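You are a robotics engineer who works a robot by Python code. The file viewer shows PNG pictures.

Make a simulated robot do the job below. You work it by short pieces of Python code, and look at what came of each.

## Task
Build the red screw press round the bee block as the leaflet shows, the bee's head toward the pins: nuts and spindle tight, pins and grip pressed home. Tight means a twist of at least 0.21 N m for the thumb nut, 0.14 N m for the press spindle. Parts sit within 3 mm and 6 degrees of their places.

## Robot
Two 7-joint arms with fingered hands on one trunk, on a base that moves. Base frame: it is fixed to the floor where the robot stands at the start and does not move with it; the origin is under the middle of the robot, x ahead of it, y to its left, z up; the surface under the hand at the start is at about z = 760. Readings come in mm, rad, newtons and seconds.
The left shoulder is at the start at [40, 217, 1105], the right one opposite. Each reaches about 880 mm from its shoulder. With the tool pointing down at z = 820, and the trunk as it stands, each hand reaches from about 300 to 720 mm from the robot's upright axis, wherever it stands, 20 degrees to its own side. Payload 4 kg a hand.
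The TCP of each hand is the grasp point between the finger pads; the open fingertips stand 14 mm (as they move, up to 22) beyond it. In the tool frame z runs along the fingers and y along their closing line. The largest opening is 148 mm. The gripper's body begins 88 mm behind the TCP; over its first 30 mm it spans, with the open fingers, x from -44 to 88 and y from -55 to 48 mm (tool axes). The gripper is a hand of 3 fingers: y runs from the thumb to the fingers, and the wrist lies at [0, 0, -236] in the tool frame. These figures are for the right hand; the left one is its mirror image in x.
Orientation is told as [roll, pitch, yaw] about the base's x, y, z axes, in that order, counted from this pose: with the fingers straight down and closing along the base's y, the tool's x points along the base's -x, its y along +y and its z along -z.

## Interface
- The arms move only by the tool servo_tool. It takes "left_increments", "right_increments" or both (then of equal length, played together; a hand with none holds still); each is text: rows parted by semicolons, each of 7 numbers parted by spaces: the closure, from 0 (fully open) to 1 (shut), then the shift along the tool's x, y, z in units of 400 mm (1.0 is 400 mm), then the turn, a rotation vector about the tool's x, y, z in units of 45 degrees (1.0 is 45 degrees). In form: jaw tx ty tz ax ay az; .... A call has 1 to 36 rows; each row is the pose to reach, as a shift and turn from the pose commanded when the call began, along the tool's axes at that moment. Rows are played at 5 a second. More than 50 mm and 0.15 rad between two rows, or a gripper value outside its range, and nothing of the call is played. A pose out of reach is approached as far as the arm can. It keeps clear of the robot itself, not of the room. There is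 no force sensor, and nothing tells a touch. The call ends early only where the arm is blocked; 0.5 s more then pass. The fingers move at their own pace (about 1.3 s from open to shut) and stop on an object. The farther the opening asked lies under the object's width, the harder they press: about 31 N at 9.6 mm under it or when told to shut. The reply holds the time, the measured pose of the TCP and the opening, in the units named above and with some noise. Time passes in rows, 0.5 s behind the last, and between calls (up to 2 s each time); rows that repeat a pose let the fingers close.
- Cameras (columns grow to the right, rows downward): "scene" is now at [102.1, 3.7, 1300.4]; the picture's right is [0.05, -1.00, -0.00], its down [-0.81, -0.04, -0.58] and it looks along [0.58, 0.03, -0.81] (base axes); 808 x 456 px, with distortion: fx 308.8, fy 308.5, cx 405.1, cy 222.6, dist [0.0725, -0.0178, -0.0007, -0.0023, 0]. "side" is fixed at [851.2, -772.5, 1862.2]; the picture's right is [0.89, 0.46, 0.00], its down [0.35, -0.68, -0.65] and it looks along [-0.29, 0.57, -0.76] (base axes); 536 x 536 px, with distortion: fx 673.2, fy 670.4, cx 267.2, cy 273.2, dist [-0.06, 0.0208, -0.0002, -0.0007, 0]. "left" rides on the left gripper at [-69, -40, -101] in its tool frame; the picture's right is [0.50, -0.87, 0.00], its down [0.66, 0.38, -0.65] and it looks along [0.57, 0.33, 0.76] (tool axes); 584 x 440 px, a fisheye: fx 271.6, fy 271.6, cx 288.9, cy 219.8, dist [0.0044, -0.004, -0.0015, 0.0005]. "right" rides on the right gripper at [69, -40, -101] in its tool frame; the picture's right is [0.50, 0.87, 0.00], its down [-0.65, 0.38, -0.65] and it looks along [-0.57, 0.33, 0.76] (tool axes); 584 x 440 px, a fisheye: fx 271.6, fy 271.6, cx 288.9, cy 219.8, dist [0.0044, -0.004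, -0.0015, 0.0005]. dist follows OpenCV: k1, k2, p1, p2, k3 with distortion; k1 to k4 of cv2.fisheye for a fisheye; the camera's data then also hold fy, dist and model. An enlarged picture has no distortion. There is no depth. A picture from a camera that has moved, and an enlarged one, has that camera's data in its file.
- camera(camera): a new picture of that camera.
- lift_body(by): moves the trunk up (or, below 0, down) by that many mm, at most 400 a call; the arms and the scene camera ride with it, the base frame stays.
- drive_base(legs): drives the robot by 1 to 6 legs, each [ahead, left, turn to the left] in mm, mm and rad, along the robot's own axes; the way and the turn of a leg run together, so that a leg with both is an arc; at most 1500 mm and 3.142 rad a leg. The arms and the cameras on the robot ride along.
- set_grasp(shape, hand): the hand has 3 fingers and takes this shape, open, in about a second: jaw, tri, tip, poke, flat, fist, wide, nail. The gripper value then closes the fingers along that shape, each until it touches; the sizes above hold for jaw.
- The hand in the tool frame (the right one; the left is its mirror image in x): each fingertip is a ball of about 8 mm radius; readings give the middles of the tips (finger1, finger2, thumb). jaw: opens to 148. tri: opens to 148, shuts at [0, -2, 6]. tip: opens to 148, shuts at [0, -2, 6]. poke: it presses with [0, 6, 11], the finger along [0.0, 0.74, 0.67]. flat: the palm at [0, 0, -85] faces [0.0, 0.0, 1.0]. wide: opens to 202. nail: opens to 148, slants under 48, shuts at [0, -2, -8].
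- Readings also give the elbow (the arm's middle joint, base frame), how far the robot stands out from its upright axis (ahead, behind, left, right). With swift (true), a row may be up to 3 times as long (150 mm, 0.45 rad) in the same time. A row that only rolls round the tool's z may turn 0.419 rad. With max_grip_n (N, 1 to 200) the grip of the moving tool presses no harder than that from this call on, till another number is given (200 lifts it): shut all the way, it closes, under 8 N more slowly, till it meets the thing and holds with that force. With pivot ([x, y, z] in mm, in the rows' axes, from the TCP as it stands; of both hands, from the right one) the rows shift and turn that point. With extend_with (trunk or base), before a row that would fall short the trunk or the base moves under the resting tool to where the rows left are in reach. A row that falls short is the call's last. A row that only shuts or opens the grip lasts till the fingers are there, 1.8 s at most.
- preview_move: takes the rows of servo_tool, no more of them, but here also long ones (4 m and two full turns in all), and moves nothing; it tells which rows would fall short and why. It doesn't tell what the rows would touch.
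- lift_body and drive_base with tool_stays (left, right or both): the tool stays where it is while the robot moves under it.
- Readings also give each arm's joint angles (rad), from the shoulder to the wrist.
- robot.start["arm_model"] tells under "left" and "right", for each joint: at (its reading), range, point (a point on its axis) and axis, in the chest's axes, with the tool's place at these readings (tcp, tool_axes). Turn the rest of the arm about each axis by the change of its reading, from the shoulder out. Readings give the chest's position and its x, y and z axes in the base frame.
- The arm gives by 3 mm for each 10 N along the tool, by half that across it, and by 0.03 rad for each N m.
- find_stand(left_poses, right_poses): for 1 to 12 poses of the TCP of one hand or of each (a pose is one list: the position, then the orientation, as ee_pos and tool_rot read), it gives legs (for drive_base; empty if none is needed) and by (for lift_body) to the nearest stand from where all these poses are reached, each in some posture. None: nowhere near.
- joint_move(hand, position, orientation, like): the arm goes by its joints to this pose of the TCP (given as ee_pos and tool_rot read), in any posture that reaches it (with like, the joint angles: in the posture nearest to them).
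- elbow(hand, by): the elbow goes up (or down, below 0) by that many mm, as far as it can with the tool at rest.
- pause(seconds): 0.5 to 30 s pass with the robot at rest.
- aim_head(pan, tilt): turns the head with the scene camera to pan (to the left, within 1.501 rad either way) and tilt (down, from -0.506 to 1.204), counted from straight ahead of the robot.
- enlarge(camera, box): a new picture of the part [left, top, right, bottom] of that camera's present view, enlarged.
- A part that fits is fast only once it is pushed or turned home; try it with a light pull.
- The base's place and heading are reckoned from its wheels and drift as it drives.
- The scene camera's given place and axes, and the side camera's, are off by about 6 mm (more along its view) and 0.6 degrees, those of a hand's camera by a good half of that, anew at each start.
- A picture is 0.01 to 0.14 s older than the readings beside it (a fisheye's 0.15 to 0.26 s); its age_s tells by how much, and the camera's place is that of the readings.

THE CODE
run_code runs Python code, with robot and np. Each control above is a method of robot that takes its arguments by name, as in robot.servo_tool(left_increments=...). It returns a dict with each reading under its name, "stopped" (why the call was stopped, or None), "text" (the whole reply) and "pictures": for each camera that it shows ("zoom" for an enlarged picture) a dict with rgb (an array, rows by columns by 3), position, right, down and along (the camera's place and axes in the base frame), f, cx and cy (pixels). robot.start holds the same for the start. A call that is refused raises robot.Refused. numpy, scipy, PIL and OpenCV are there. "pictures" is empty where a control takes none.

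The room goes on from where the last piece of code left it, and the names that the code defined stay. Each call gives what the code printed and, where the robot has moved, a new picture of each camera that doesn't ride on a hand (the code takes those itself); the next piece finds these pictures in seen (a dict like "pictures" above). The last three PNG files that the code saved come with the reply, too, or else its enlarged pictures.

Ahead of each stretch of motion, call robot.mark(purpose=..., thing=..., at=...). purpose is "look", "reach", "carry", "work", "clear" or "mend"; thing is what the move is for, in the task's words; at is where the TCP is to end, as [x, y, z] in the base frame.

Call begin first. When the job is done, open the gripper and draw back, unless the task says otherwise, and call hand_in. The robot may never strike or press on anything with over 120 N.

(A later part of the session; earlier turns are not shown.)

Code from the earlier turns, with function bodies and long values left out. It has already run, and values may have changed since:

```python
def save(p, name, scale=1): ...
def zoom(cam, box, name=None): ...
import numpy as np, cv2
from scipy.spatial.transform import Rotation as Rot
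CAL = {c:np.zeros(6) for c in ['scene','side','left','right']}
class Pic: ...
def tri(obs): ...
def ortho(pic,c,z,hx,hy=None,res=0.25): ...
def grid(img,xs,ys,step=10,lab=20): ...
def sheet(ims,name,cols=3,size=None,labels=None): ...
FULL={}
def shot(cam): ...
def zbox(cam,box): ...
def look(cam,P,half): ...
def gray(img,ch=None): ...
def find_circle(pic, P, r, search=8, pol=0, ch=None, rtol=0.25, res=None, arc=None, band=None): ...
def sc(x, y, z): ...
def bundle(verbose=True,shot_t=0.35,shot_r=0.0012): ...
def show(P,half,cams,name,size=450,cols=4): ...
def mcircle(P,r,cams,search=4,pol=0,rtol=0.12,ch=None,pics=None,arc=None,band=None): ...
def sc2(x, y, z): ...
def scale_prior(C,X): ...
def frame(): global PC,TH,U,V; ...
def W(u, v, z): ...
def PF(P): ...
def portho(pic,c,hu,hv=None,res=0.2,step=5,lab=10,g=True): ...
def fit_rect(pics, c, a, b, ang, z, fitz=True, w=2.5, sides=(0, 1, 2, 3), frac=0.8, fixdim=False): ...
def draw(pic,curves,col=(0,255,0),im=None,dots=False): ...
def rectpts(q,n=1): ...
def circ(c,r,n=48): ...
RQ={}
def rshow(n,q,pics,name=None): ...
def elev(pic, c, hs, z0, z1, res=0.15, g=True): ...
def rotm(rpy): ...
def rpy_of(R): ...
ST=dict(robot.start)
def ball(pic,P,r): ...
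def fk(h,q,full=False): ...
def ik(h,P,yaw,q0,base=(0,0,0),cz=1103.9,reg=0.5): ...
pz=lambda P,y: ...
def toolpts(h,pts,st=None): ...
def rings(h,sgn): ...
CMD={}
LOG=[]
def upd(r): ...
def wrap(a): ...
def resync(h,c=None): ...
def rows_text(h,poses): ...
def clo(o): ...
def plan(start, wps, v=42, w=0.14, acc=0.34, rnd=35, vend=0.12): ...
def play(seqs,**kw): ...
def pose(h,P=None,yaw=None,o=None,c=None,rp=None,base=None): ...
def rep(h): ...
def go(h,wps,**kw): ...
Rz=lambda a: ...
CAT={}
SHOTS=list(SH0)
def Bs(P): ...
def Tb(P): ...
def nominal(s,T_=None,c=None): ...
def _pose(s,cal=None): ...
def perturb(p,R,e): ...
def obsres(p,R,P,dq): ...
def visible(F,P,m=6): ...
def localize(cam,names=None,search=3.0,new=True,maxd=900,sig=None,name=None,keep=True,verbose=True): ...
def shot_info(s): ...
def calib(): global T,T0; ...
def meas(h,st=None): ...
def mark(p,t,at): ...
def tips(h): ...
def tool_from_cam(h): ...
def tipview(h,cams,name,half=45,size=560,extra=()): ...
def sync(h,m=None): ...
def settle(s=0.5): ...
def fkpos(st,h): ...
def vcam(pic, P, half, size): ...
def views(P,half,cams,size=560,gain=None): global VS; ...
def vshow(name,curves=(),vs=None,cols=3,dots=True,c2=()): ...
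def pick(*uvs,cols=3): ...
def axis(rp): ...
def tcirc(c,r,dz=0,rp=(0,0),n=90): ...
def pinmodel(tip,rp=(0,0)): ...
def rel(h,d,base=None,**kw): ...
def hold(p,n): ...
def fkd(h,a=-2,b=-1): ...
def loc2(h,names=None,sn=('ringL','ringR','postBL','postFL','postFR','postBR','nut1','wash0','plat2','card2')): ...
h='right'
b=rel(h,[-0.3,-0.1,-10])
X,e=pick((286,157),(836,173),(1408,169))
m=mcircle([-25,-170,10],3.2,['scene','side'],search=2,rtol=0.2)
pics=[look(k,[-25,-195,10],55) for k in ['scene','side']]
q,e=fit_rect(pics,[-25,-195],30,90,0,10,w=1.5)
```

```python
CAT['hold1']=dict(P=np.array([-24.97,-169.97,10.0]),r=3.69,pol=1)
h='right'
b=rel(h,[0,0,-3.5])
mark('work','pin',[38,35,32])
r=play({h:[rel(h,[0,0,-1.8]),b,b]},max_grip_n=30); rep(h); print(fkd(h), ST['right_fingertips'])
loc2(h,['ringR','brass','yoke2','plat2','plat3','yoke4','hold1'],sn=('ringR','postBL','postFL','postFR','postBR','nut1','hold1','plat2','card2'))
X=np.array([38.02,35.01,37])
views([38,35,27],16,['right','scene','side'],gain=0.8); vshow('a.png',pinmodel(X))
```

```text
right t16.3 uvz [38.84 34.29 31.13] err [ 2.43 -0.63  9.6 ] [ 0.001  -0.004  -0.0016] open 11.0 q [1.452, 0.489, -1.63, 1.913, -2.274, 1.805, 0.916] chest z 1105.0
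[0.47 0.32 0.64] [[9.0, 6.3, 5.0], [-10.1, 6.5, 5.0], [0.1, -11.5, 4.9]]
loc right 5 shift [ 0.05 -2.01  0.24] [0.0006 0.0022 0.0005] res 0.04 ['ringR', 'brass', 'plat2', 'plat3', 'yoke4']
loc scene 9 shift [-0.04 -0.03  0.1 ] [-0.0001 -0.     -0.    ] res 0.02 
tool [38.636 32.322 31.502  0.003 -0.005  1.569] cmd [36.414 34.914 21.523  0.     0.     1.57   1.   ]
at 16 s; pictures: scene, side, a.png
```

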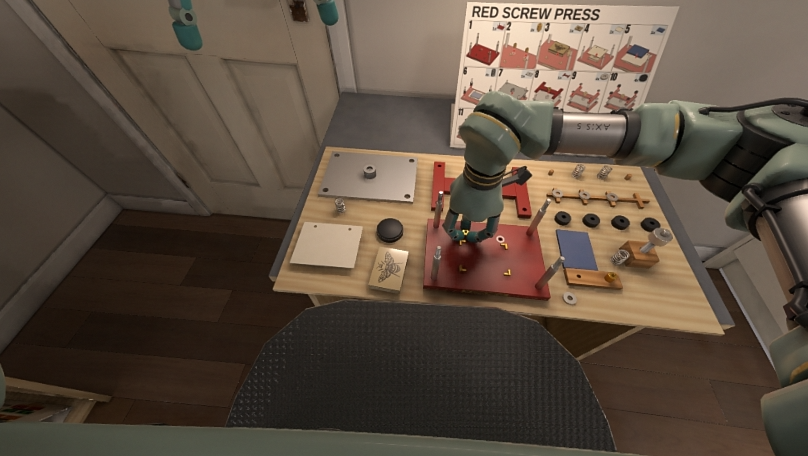

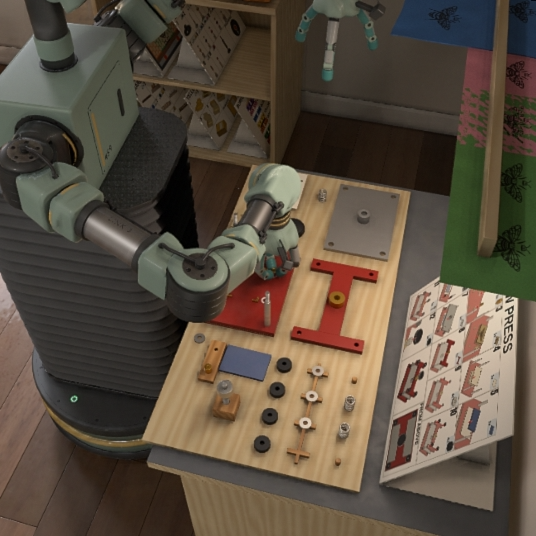

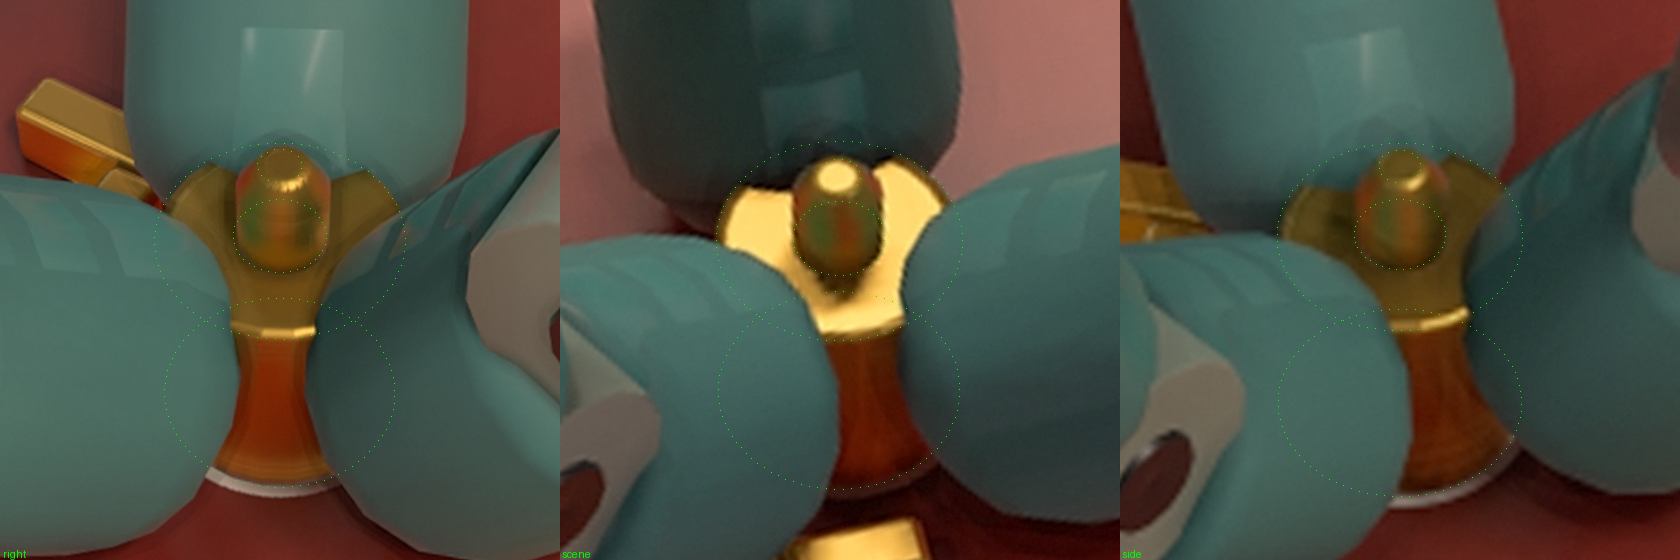

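```python
h='right'
mark('work','pin',[38,35,33])
z0=CMD[h].copy()
r=play({h:[rel(h,[0.3,0.2,5]),rel(h,[0.4,0.2,9]),rel(h,[0.4,0.2,11.2]),rel(h,[0.4,0.2,11.2])]}); rep(h); print(fkd(h), ST['right_fingertips'])
loc2(h,['ringR','brass','yoke2','plat2','plat3','yoke4','hold1'],sn=('ringR','postBL','postFL','postFR','postBR','nut1','hold1','plat2','card2'))
views([38,35,27],16,['right','scene','side'],gain=0.8); vshow('a.png',pinmodel(X))
```

```text
right t17.2 uvz [39.88 34.76 31.83] err [ 3.06 -0.35 -0.9 ] [ 0.007  -0.003  -0.0006] open 10.9 q [1.457, 0.49, -1.628, 1.918, -2.269, 1.81, 0.915] chest z 1104.5
[ 1.05 -1.21  1.41] [[9.0, 6.3, 5.0], [-10.1, 6.5, 5.0], [0.1, -11.5, 4.9]]
loc right 5 shift [-0.1  -0.01  0.7 ] [0.002  0.002  0.0014] res 0.03 ['ringR', 'brass', 'plat2', 'plat3', 'yoke4']
loc scene 9 shift [0.04 0.07 0.07] [-0.0001  0.     -0.0001] res 0.02 
tool [39.472 34.899 32.751  0.009 -0.005  1.57 ] cmd [36.814 35.114 32.723  0.     0.     1.57   1.   ]
at 17 s; pictures: scene, side, a.png
```

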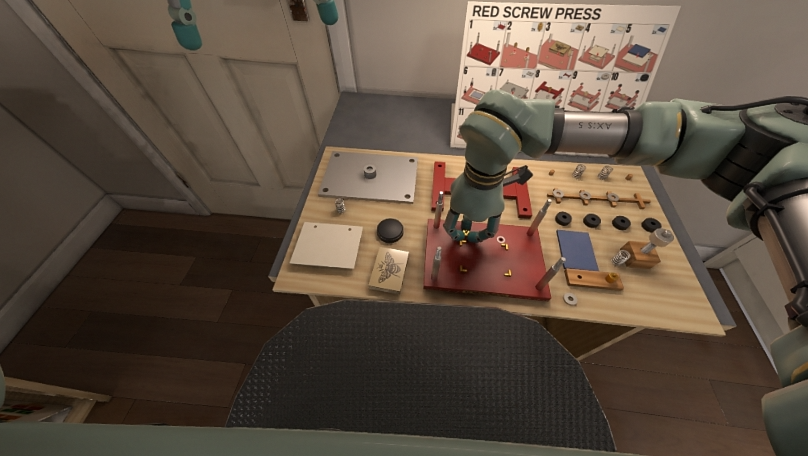

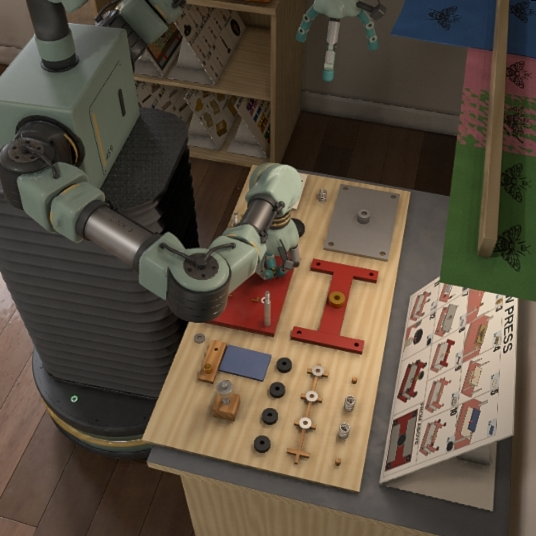

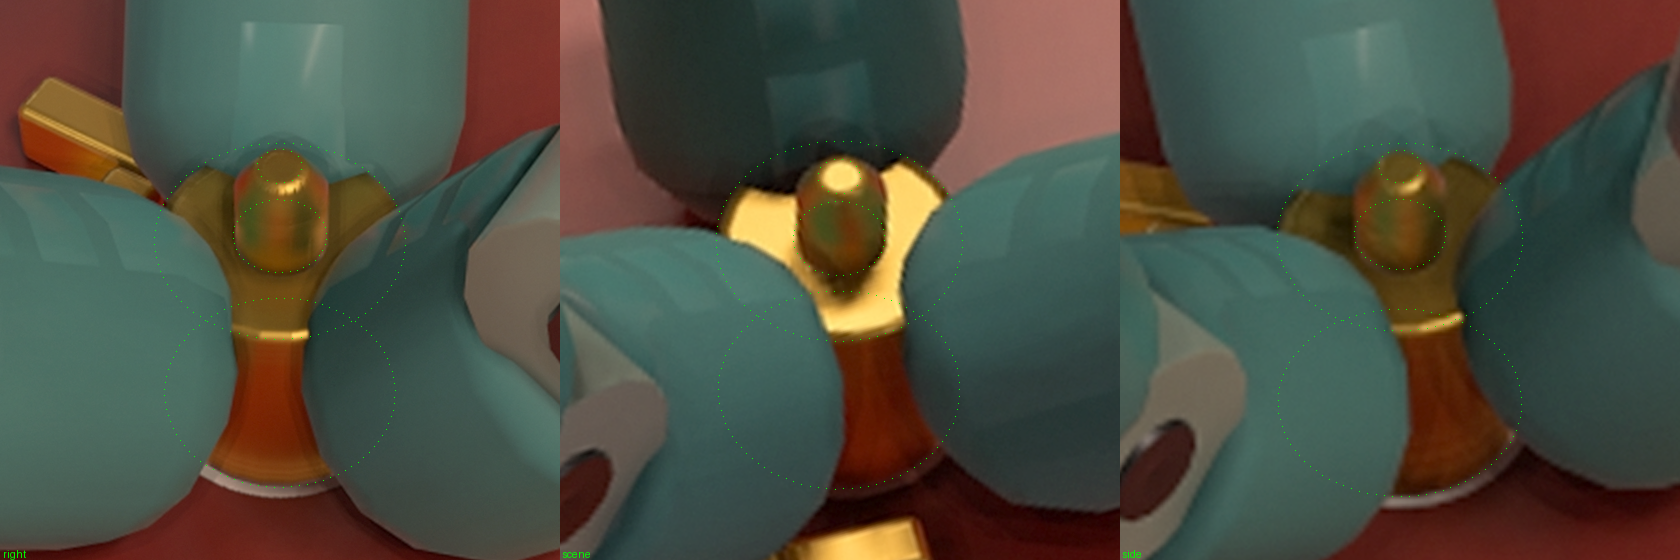

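```python
h='right'
CAT.pop('ringL')
mark('clear','pin',[38,35,60])
a=rel(h,[0,0,-1.8],o=27)
s0=[rel(h,[0,0,-1.8]),a]
r=play({h:s0+plan(a,[rel(h,[0,0,25],a)],vend=1,acc=0.4)})
mark('reach','pin',[-25,-220,27])
r=go(h,[pose(h,[37,35,155]),pose(h,[-25,-218,155]),pose(h,[-25,-220,90]),pose(h,[-25,-220,26.7])],rnd=35)
loc2(h,['wash0','hold1','nut1','nut2','nut3','yoke1','wash1','brass'],sn=('ringR','postBL','postFL','postFR','postBR','nut1','brass','plat2','card2'))
pin=[circ([-25,-220,z],7) for z in (10,25)]
tipview('right',['right','scene','side'],'a.png',35,extra=pin)
```

```text
right t23.0 uvz [ -23.72 -221.59   29.43] err [ 1.28 -1.59  2.73] [ 0.006  -0.003  -0.0006] open 27.1 q [1.471, 1.234, -1.696, 2.185, -2.238, 1.691, 0.499] chest z 1103.7
loc right 5 shift [-0.53 -1.45  0.79] [0.001  0.0002 0.0002] res 0.06 ['hold1', 'nut1', 'nut2', 'yoke1', 'wash1']
loc scene 9 shift [0.02 0.06 0.07] [-0.0001  0.0001 -0.0001] res 0.02 
tool [ -24.29  -222.939   30.295    0.006   -0.004    1.569] cmd [ -25.    -220.      26.7      0.       0.       1.57     0.818]
at 23 s; pictures: scene, side, a.png
```

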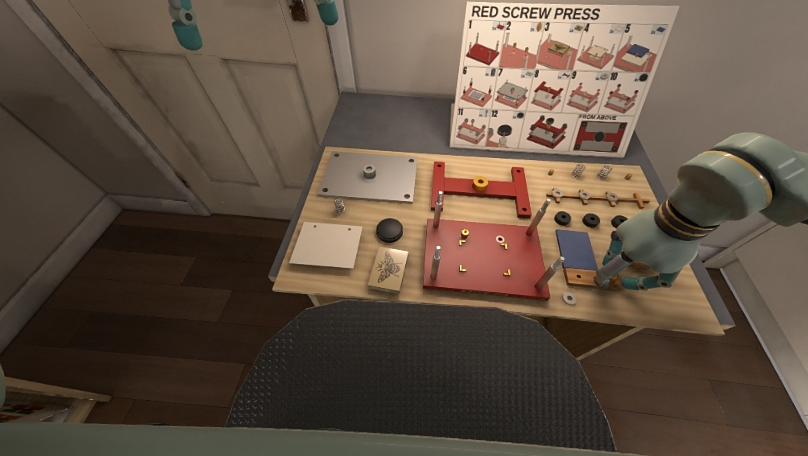

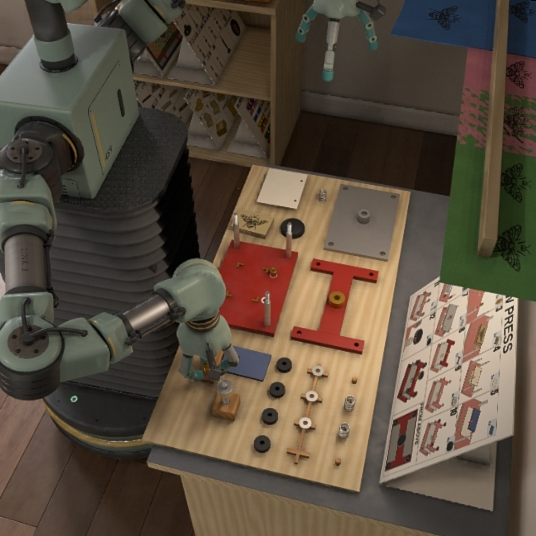

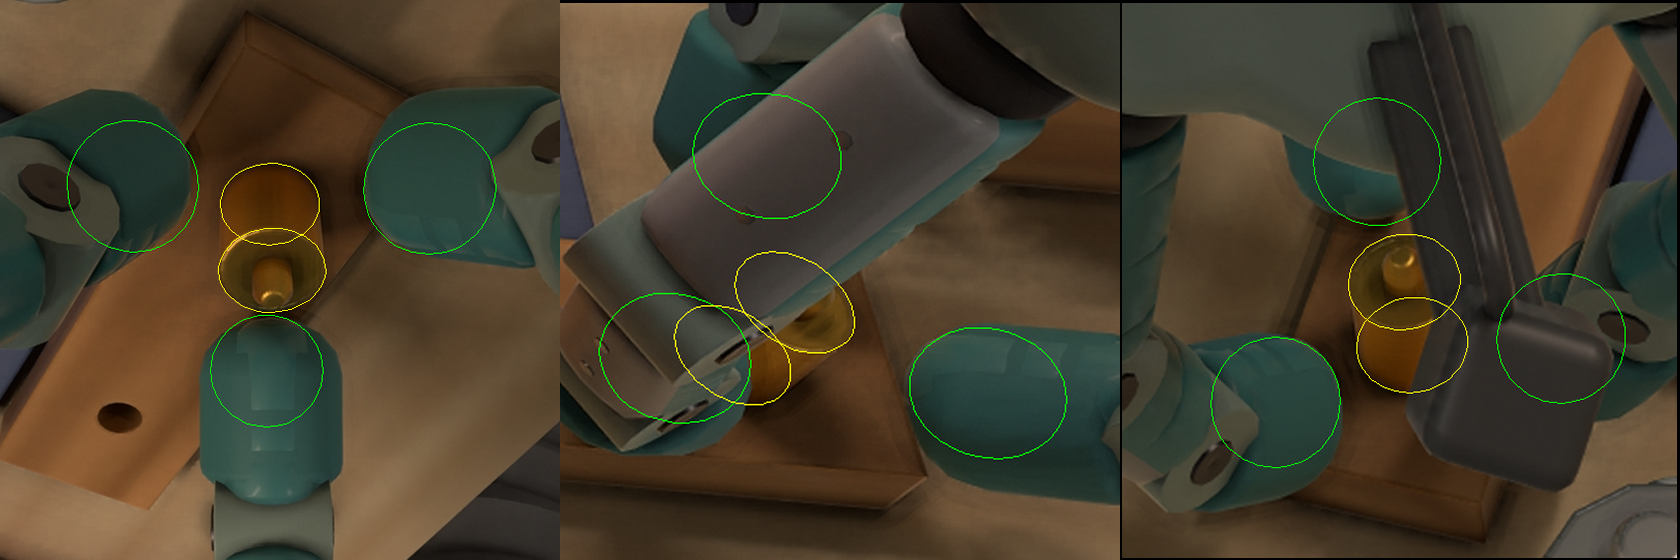

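```python
h='right'
print(fkpos(LOG[-1],h))
_play=play
def play(seqs,**kw):
    r=_play(seqs,**kw); LOG[-1]['cmd']={k:v.copy() for k,v in CMD.items()}; return r
sync(h,tool_from_cam(h))
a=pose(h,[-24.8,-220.2,27]); b=pose(h,c=1,base=a)
mark('reach','pin',a)
r=play({h:[a,a,b]},max_grip_n=25); rep(h); print(fkd(h),ST['right_fingertips'])
localize(h,['hold1','nut1','nut2','yoke1','wash1'],search=5); print(tool_from_cam(h))
views([-25,-220,22],16,['right','side'],gain=0.8); vshow('a.png',pinmodel([-25,-220,31]))
```

```text
[ -26.8111 -221.4092   30.8255]
right t24.9 uvz [ -22.67 -217.52   26.53] err [ 2.13  2.68 -0.47] [ 0.006  -0.003  -0.0006] open 9.5 q [1.463, 1.225, -1.696, 2.183, -2.243, 1.686, 0.51] chest z 1103.7
[ 0.98  2.56 -2.82] [[12.0, 8.1, 5.2], [-9.8, 5.7, 5.6], [0.0, -8.4, 5.4]]
loc right 4 shift [ 0.83 -0.52  0.74] [0.0002 0.0007 0.0015] res 0.02 ['hold1', 'nut1', 'nut2', 'yoke1']
[ -22.0224 -218.0868   27.3107    0.0067   -0.0032    1.5706]
at 25 s; pictures: scene, side, a.png
```

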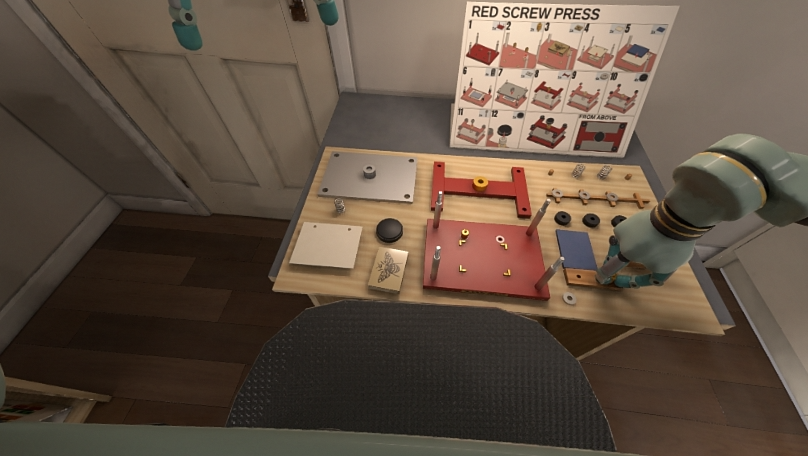

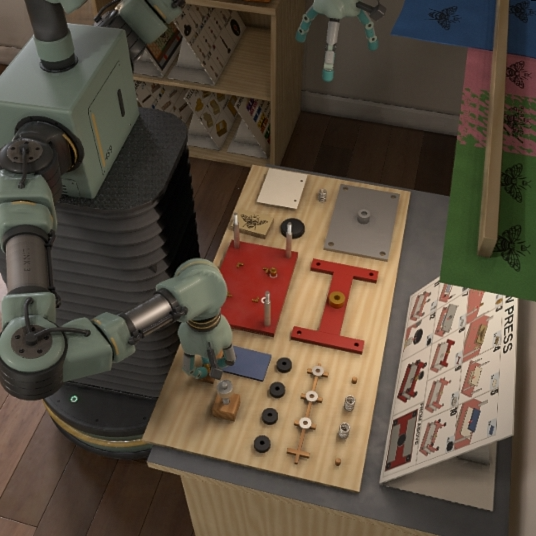

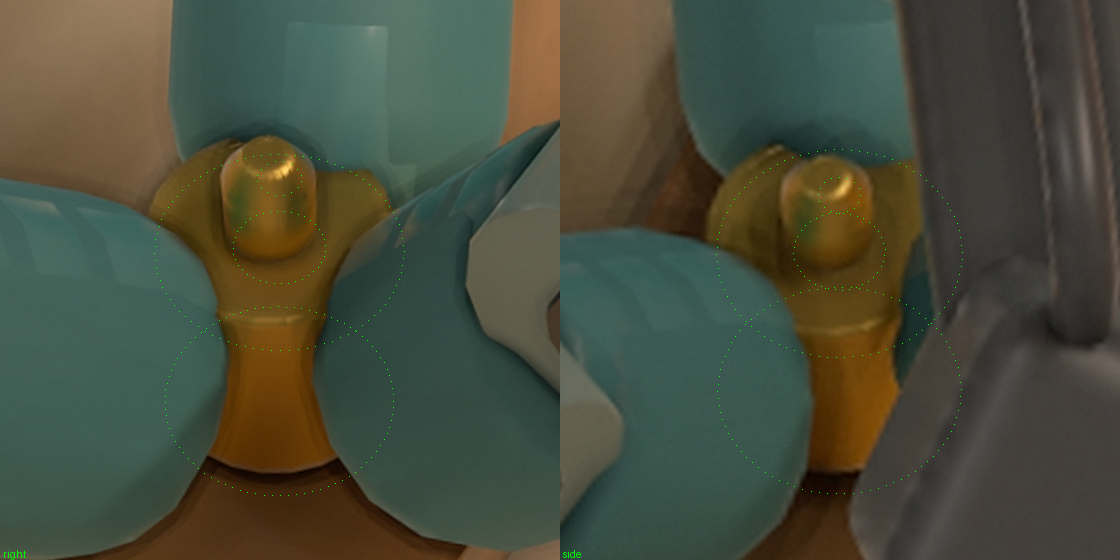

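```python
h='right'
mark('carry','pin',[38,-35,33])
s1=plan(CMD[h],[rel(h,[0,0,13])],v=8,vend=1,acc=0.5)
s2=plan(s1[-1],[pose(h,[-25,-218,158]),pose(h,[36,-38,158]),pose(h,[38,-35,100]),pose(h,[38,-35,48])],rnd=30)
r=play({h:s1+s2}); rep(h); print(ST['right_fingertips'])
CAT['hold2']=dict(P=np.array([-24.97,-219.97,10.0]),r=3.69,pol=1)
localize(h,maxd=300,search=5,name='b.png'); print(tool_from_cam(h))
localize('scene',['ringR','postBL','postFL','postFR','nut1','wash0','plat2','card2'])
views([38,-35,44],18,['right','scene','side'],gain=0.8); vshow('a.png')
```

```text
right t28.7 uvz [ 41.4  -31.12  45.13] err [ 3.4   3.88 -2.87] [ 0.006  -0.003  -0.0006] open 9.2 q [1.496, 0.668, -1.637, 1.988, -2.232, 1.798, 0.812] chest z 1104.4
[[12.0, 8.1, 5.2], [-10.3, 6.2, 4.8], [0.0, -8.4, 5.4]]
loc right 7 shift [ 1.63 -0.18  0.58] [-0.0006  0.0014  0.0005] res 0.03 ['ringR', 'wash0', 'brass', 'yoke2', 'postBR', 'yoke4', 'hold1']
[ 42.8611 -31.3781  45.7209   0.0074  -0.0024   1.5696]
loc scene 8 shift [ 0.01  0.05 -0.  ] [-0.0001  0.     -0.0001] res 0.03
at 29 s; pictures: scene, side, b.png, a.png
```

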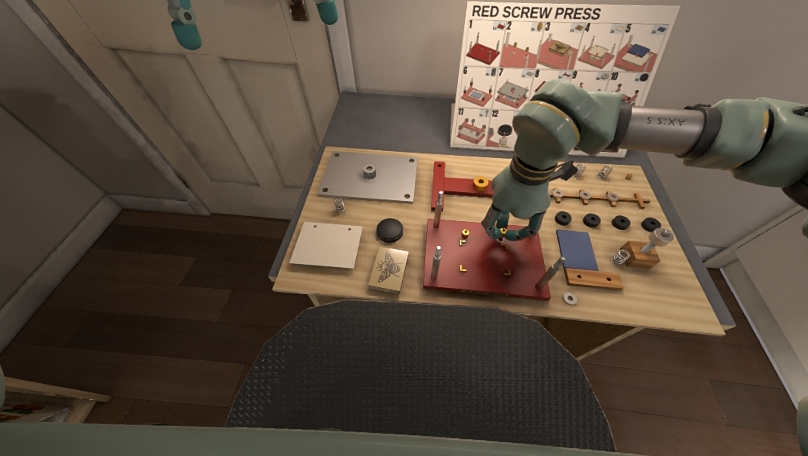

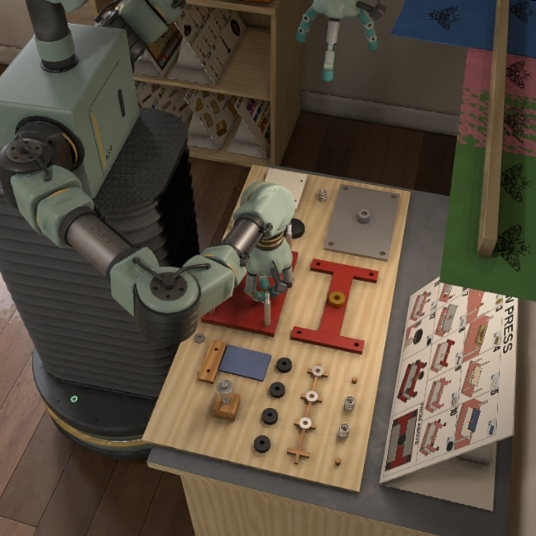

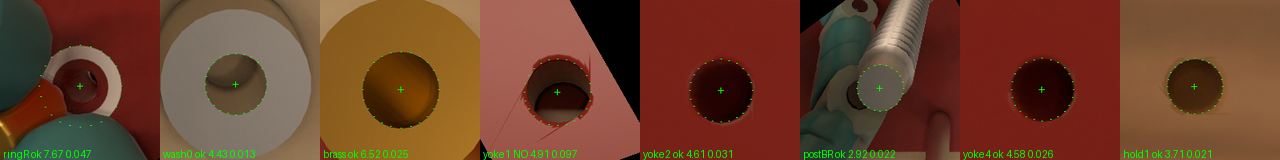

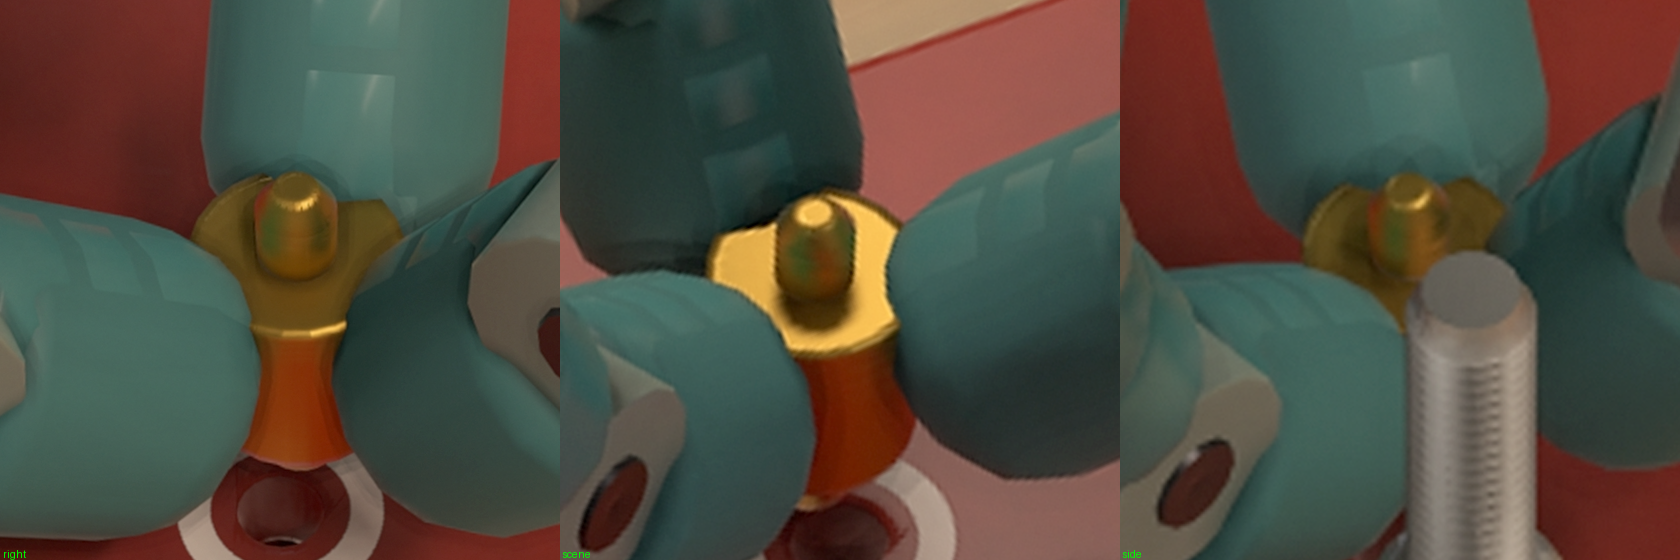

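```python
X,e=pick((291,190),(813,213),(1405,190)); print(X,e)
vshow('a.png',pinmodel(X),c2=[tcirc(X,2.5,-29,n=40)])
```

```text
[ 38.0209 -33.4435  51.4565] [0.2, 0.28, 0.08]
at 29 s; pictures: a.png
```

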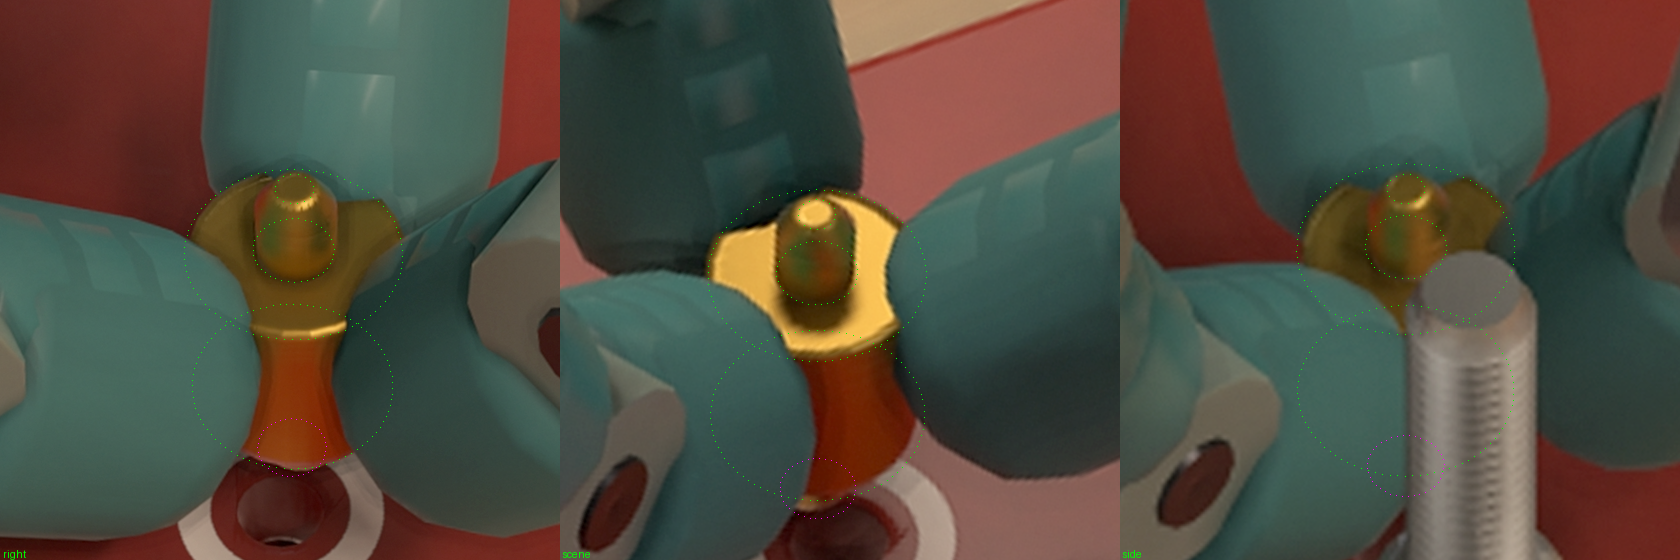

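```python
h='right'
a=rel(h,[-0.4,-2.05,-3.0]); b=rel(h,[0,0,-2.2],a)
mark('carry','pin',[38,-35,40])
r=play({h:[a,b]}); rep(h); print(fkd(h))
localize(h,['wash0','brass','yoke2','postBR','yoke4','hold1','ringR'],search=5); print(tool_from_cam(h))
localize('scene',['postBL','postFL','postFR','nut1','wash0','plat2','card2'])
X=np.array([37.6,-35.5,46.3])
views([38,-35,32],18,['right','scene','side'],gain=0.8); vshow('a.png',pinmodel(X))
```

```text
right t29.6 uvz [ 38.78 -33.99  39.43] err [ 1.18  3.06 -3.37] [ 0.006  -0.003  -0.0006] open 9.2 q [1.485, 0.675, -1.641, 1.995, -2.241, 1.791, 0.817] chest z 1104.4
[-2.18 -2.57 -5.39]
loc right 6 shift [ 0.41 -1.13  0.68] [0.0004 0.0018 0.0001] res 0.03 ['wash0', 'brass', 'yoke2', 'yoke4', 'hold1', 'ringR']
[ 38.9956 -35.0855  40.2116   0.0078  -0.0034   1.5691]
loc scene 7 shift [-0.03  0.05 -0.02] [-0.0001 -0.     -0.0001] res 0.02 ['postBL', 'postFL', 'postFR', 'nut1', 'wash0', 'plat2', 'card2']
at 30 s; pictures: scene, side, a.png
```

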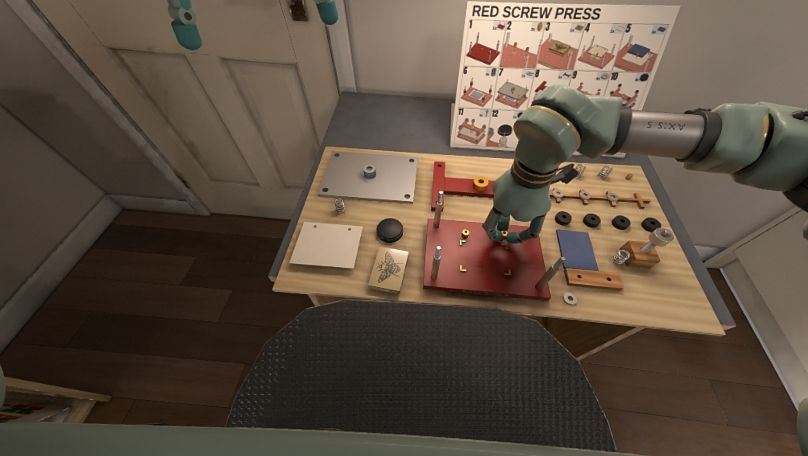

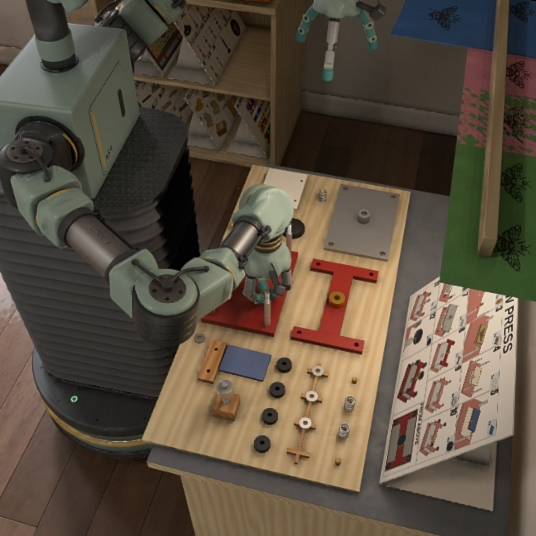

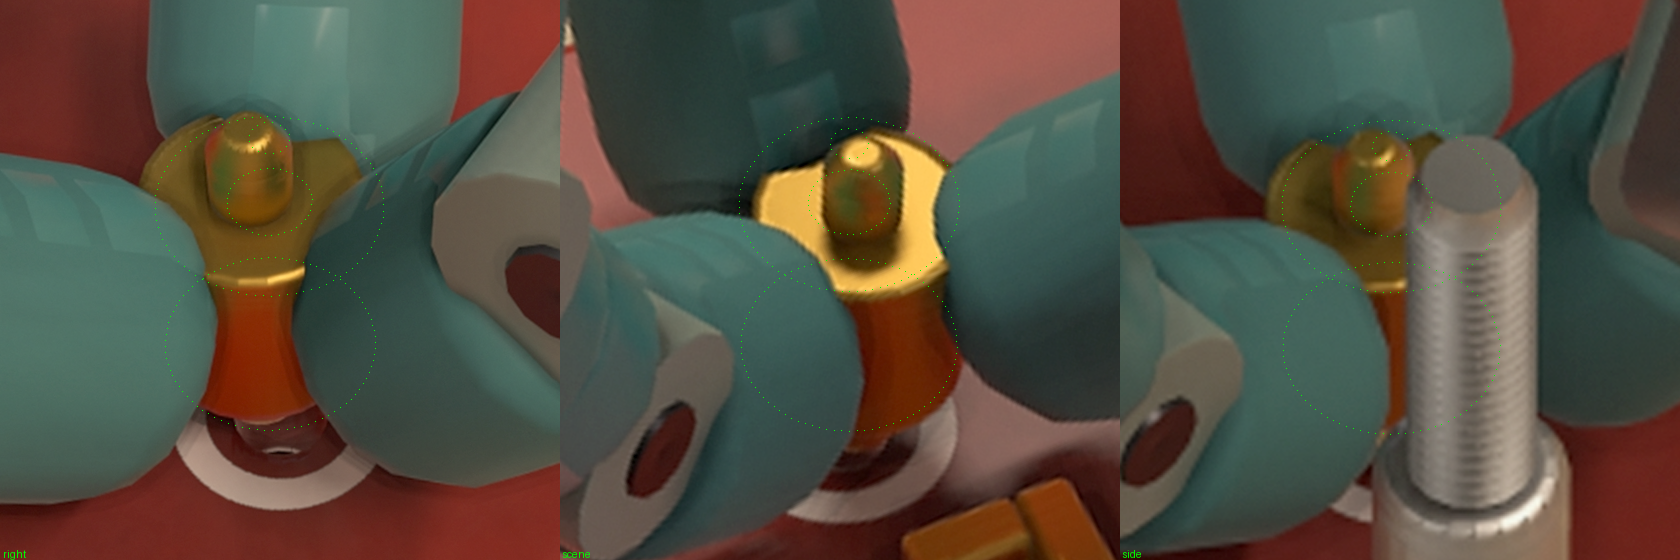

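```python
X,e=pick((245,130),(862,153),(1372,147)); print(X,e)
for st in LOG: print(st['clock'],meas('right',st)[:3].round(1),fkpos(st,'right').round(1),st.get('cmd',{}).get('right',np.zeros(3))[:3],st['right_joint angles'],st['chest position'],st['right_tool_rot'])
```

```text
[ 36.348  -35.926   46.5333] [0.16, 0.11, 0.13]
1.5 [ 13.1 -57.4 281.8] [  8.5 -59.2 285.9] [0. 0. 0.] [1.869, 0.705, -1.335, 1.958, -2.08, 2.381, 2.014] [5.5, -0.3, 1105.1] [-0.001, 0.002, 0.275]
5.8 [ -28.  -170.7   58.3] [ -30.  -171.8   62. ] [0. 0. 0.] [1.522, 1.124, -1.653, 2.265, -2.227, 1.792, 0.634] [5.0, -0.3, 1105.1] [0.004, -0.003, 1.798]
7.2 [ -24.8 -168.3   26.8] [ -27.1 -169.6   30.7] [0. 0. 0.] [1.445, 1.105, -1.672, 2.236, -2.276, 1.726, 0.663] [5.0, -0.3, 1105.1] [0.004, -0.003, 1.798]
7.7 [ -24.9 -168.3   26.9] [ -27.4 -169.9   30.7] [0. 0. 0.] [1.445, 1.105, -1.672, 2.236, -2.276, 1.728, 0.663] [5.0, -0.3, 1105.1] [0.004, -0.003, 1.798]
9.0 [ -22.  -171.4   27.5] [ -27.  -171.9   31.3] [0. 0. 0.] [1.447, 1.11, -1.672, 2.234, -2.274, 1.728, 0.656] [5.1, -0.4, 1105.1] [0.004, -0.003, 1.798]
13.3 [39.  35.2 49.3] [36.2 34.9 50.7] [0. 0. 0.] [1.489, 0.492, -1.614, 1.927, -2.246, 1.834, 0.908] [5.1, 1.5, 1102.2] [0.004, -0.003, 1.798]
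14.3 [38.2 35.2 38.5] [35.9 35.1 39.6] [0. 0. 0.] [1.468, 0.49, -1.623, 1.922, -2.264, 1.819, 0.915] [4.7, 1.5, 1102.2] [0.002, -0.003, 1.798]
15.6 [38.9 35.1 31.5] [35.2 35.6 33.5] [0. 0. 0.] [1.454, 0.49, -1.628, 1.916, -2.271, 1.806, 0.915] [3.6, 1.7, 1103.2] [0.002, -0.005, 1.798]
16.3 [38.8 34.3 31.1] [35.7 35.9 34.2] [0. 0. 0.] [1.452, 0.489, -1.63, 1.913, -2.274, 1.805, 0.916] [3.1, 2.1, 1105.0] [0.001, -0.004, 1.798]
17.2 [39.9 34.8 31.8] [36.7 34.7 35.6] [0. 0. 0.] [1.457, 0.49, -1.628, 1.918, -2.269, 1.81, 0.915] [6.2, 1.7, 1104.5] [0.007, -0.003, 1.799]
19.3 [39.2 33.7 56.6] [36.4 33.5 60.5] [0. 0. 0.] [1.503, 0.496, -1.609, 1.934, -2.236, 1.843, 0.904] [5.7, 1.3, 1104.7] [0.004, -0.003, 1.799]
23.0 [ -23.7 -221.6   29.4] [ -26.8 -221.4   30.8] [0. 0. 0.] [1.471, 1.234, -1.696, 2.185, -2.238, 1.691, 0.499] [4.2, -0.2, 1103.7] [0.006, -0.003, 1.799]
24.9 [ -22.7 -217.5   26.5] [ -25.8 -218.8   28. ] [ -24.8 -220.2   27. ] [1.463, 1.225, -1.696, 2.183, -2.243, 1.686, 0.51] [4.3, -0.2, 1103.7] [0.006, -0.003, 1.799]
28.7 [ 41.4 -31.1  45.1] [ 39.5 -31.8  49.1] [ 38. -35.  48.] [1.496, 0.668, -1.637, 1.988, -2.232, 1.798, 0.812] [6.0, 1.5, 1104.4] [0.006, -0.003, 1.799]
29.6 [ 38.8 -34.   39.4] [ 37.4 -34.4  43.7] [ 37.6  -37.05  42.8 ] [1.485, 0.675, -1.641, 1.995, -2.241, 1.791, 0.817] [6.1, 1.5, 1104.4] [0.006, -0.003, 1.799]
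at 30 s; pictures: none, as the robot has not moved
```

```python
src8=r'''
def mount(h):
    s=1 if h=='right' else -1
    al=np.array([-s*0.6531*np.cos(np.pi/6),0.6531*0.5,0.7573]); al/=np.linalg.norm(al); rt=np.array([0.5,s*np.cos(np.pi/6),0])
    return np.array([s*69.28,-40,-101.]),np.stack([rt,np.cross(al,rt),al],1)
def tool_of(pic,pose_=None):
    h=pic.cam; p,R=pic.pose() if pose_ is None else pose_; c=CAL[h]; mp,mR=mount(h)
    R0=R@Rot.from_rotvec(c[3:]).as_matrix().T; p0=p-R0@c[:3]; Rt=R0@mR.T
    return np.concatenate([p0-Rt@mp,rpy_of(Rt)])
def tool_from_cam(h):
    m=tool_of(FULL[h]); m[5]=CMD[h][5]+wrap(m[5]-CMD[h][5]); return m
'''
open('tk8.py','w').write(src8); exec(src8)
for s in SHOTS:
    if s['pic'].cam=='right': print(len(s['obs']),tool_of(s['pic']).round(3),tool_of(s['pic'],nominal(s['pic'])).round(3))
```

```text
15 [ -47.458 -165.025  282.737    0.002   -0.      -0.226] [ -47.189 -164.973  283.224    0.002   -0.001   -0.228]
21 [ 12.61  -57.017 282.656   0.001   0.001   0.048] [ 11.887 -56.268 281.751   0.002   0.002   0.048]
6 [ -27.847 -170.638   57.306    0.007   -0.004    1.571] [ -28.115 -170.144   57.737    0.005   -0.004    1.57 ]
4 [ -25.356 -168.549   27.595    0.007   -0.004    1.57 ] [ -24.806 -168.693   27.775    0.008   -0.003    1.57 ]
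4 [ -25.376 -168.481   27.494    0.007   -0.004    1.571] [ -24.909 -168.593   27.873    0.008   -0.003    1.57 ]
8 [38.39  35.994 49.922  0.006 -0.003  1.57 ] [37.63  36.349 49.015  0.004 -0.003  1.573]
5 [37.707 35.226 39.622  0.006 -0.003  1.571] [37.613 37.102 37.477  0.004 -0.003  1.569]
5 [37.892 35.29  33.422  0.005 -0.004  1.571] [37.521 36.17  32.202  0.004 -0.003  1.569]
5 [37.944 35.5   31.227  0.003 -0.005  1.569] [38.152 37.466 30.848  0.001 -0.004  1.569]
5 [37.935 35.198 32.042  0.008 -0.003  1.571] [38.343 35.064 31.115  0.006 -0.001  1.57 ]
5 [ -24.442 -221.745   28.577    0.006   -0.004    1.571] [ -23.874 -220.395   27.708    0.006   -0.003    1.571]
4 [ -23.935 -217.731   26.096    0.005   -0.003    1.569] [ -24.579 -217.161   25.311    0.004   -0.003    1.568]
7 [ 40.132 -31.338  45.675   0.007  -0.003   1.57 ] [ 38.674 -31.076  45.078   0.005  -0.003   1.57 ]
6 [ 38.4   -33.874  40.915   0.006  -0.004   1.571] [ 38.181 -32.783  40.129   0.005  -0.003   1.571]
at 30 s; pictures: none, as the robot has not moved
```

```python
h='right'
t0_=tool_from_cam(h); NAMES=['wash0','brass','yoke2','postBR','yoke4','hold1','ringR']
a=rel(h,[1.25,0.45,-1.2])
r=play({h:[a]}); rep(h); print(fkd(h))
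localize(h,NAMES,search=5); t1_=tool_from_cam(h); print(t1_, t1_[:3]-t0_[:3]); print('pin tip',X+t1_[:3]-t0_[:3])
```

```text
right t30.5 uvz [ 40.42 -34.89  39.63] err [ 1.57  1.71 -1.97] [ 0.006  -0.003  -0.0006] open 9.5 q [1.484, 0.675, -1.642, 1.995, -2.241, 1.789, 0.817] chest z 1104.4
[-0.18  0.1  -0.69]
loc right 6 shift [ 0.43 -0.49  0.75] [0.0007 0.0014 0.0015] res 0.02 ['wash0', 'brass', 'yoke2', 'yoke4', 'hold1', 'ringR']
[ 38.4616 -34.0643  40.1719   0.0062  -0.0034   1.5706] [ 0.0619 -0.1906 -0.7436]
pin tip [ 36.4099 -36.1166  45.7897]
at 31 s; pictures: scene, side, 603_zoom.png, 604_zoom.png, 605_zoom.png
```

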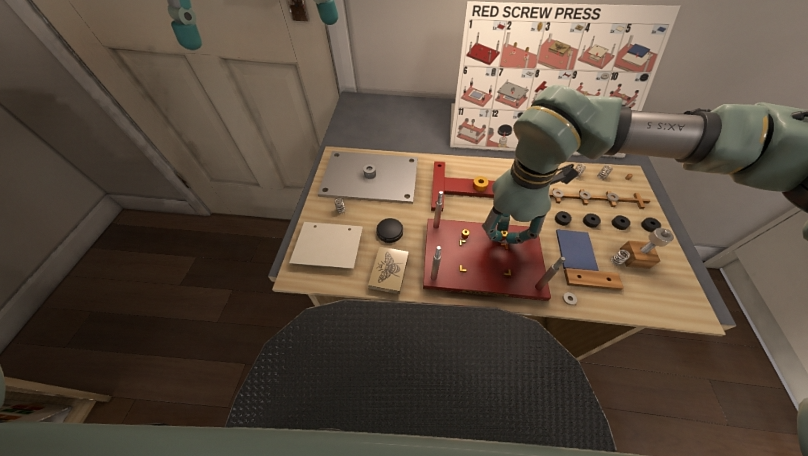

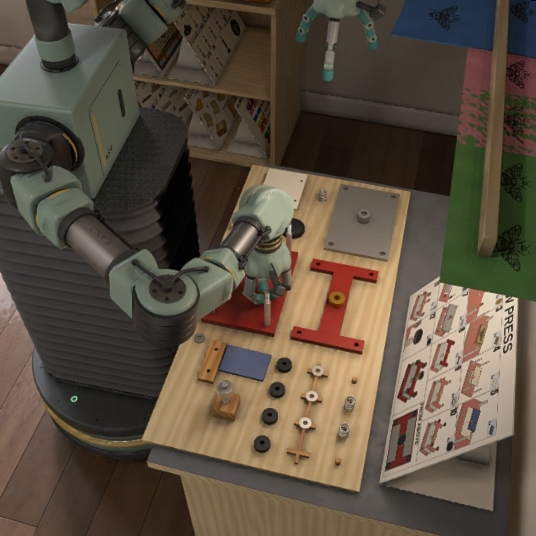

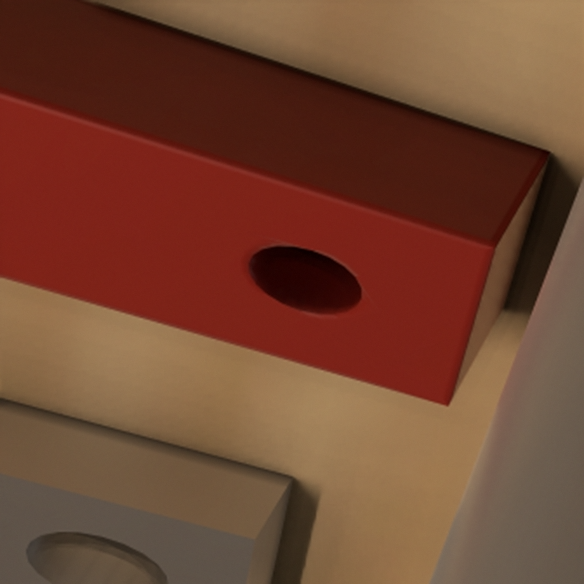

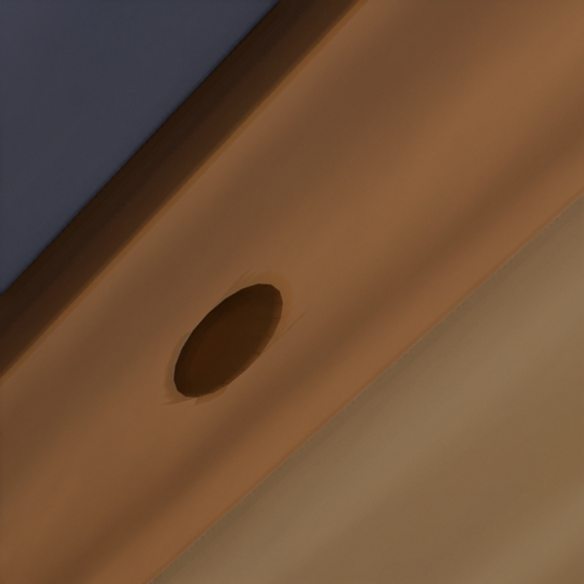

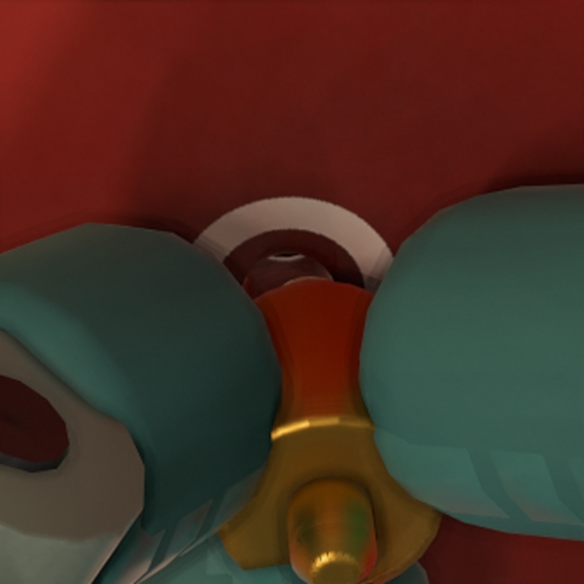

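```python
h='right'
t0_=t1_; X=np.array([36.41,-36.12,45.79])
a=rel(h,[0.9,0.4,-0.5]); b=rel(h,[0,0,-3],a)
mark('work','pin',[38,-35,36])
r=play({h:[a,b]}); rep(h); print(fkd(h))
localize(h,NAMES,search=5); t1_=tool_from_cam(h); print(t1_, t1_[:3]-t0_[:3]); X=X+t1_[:3]-t0_[:3]; print('pin tip',X)
localize('scene',['postBL','postFL','postFR','nut1','wash0','plat2','card2'])
views([38,-35,30],18,['right','scene','side'],gain=0.8); vshow('a.png',pinmodel(X),c2=[circ([38.02,-34.99,16.08],7.75)])
```

```text
right t31.3 uvz [ 40.69 -33.72  37.83] err [ 0.94  2.48 -0.27] [ 0.004  -0.003  -0.0006] open 9.1 q [1.48, 0.672, -1.642, 1.988, -2.244, 1.785, 0.815] chest z 1104.4
[ 1.7   0.79 -1.76]
loc right 6 shift [ 1.32 -0.58  1.3 ] [0.0006 0.0026 0.001 ] res 0.05 ['wash0', 'brass', 'yoke2', 'yoke4', 'hold1', 'ringR']
[ 39.6909 -33.2262  38.706    0.0062  -0.0031   1.5703] [ 1.2293  0.8381 -1.4658]
pin tip [ 37.6393 -35.2819  44.3242]
loc scene 7 shift [0.02 0.09 0.02] [-0.0001  0.     -0.0001] res 0.01 ['postBL', 'postFL', 'postFR', 'nut1', 'wash0', 'plat2', 'card2']
at 31 s; pictures: scene, side, a.png
```

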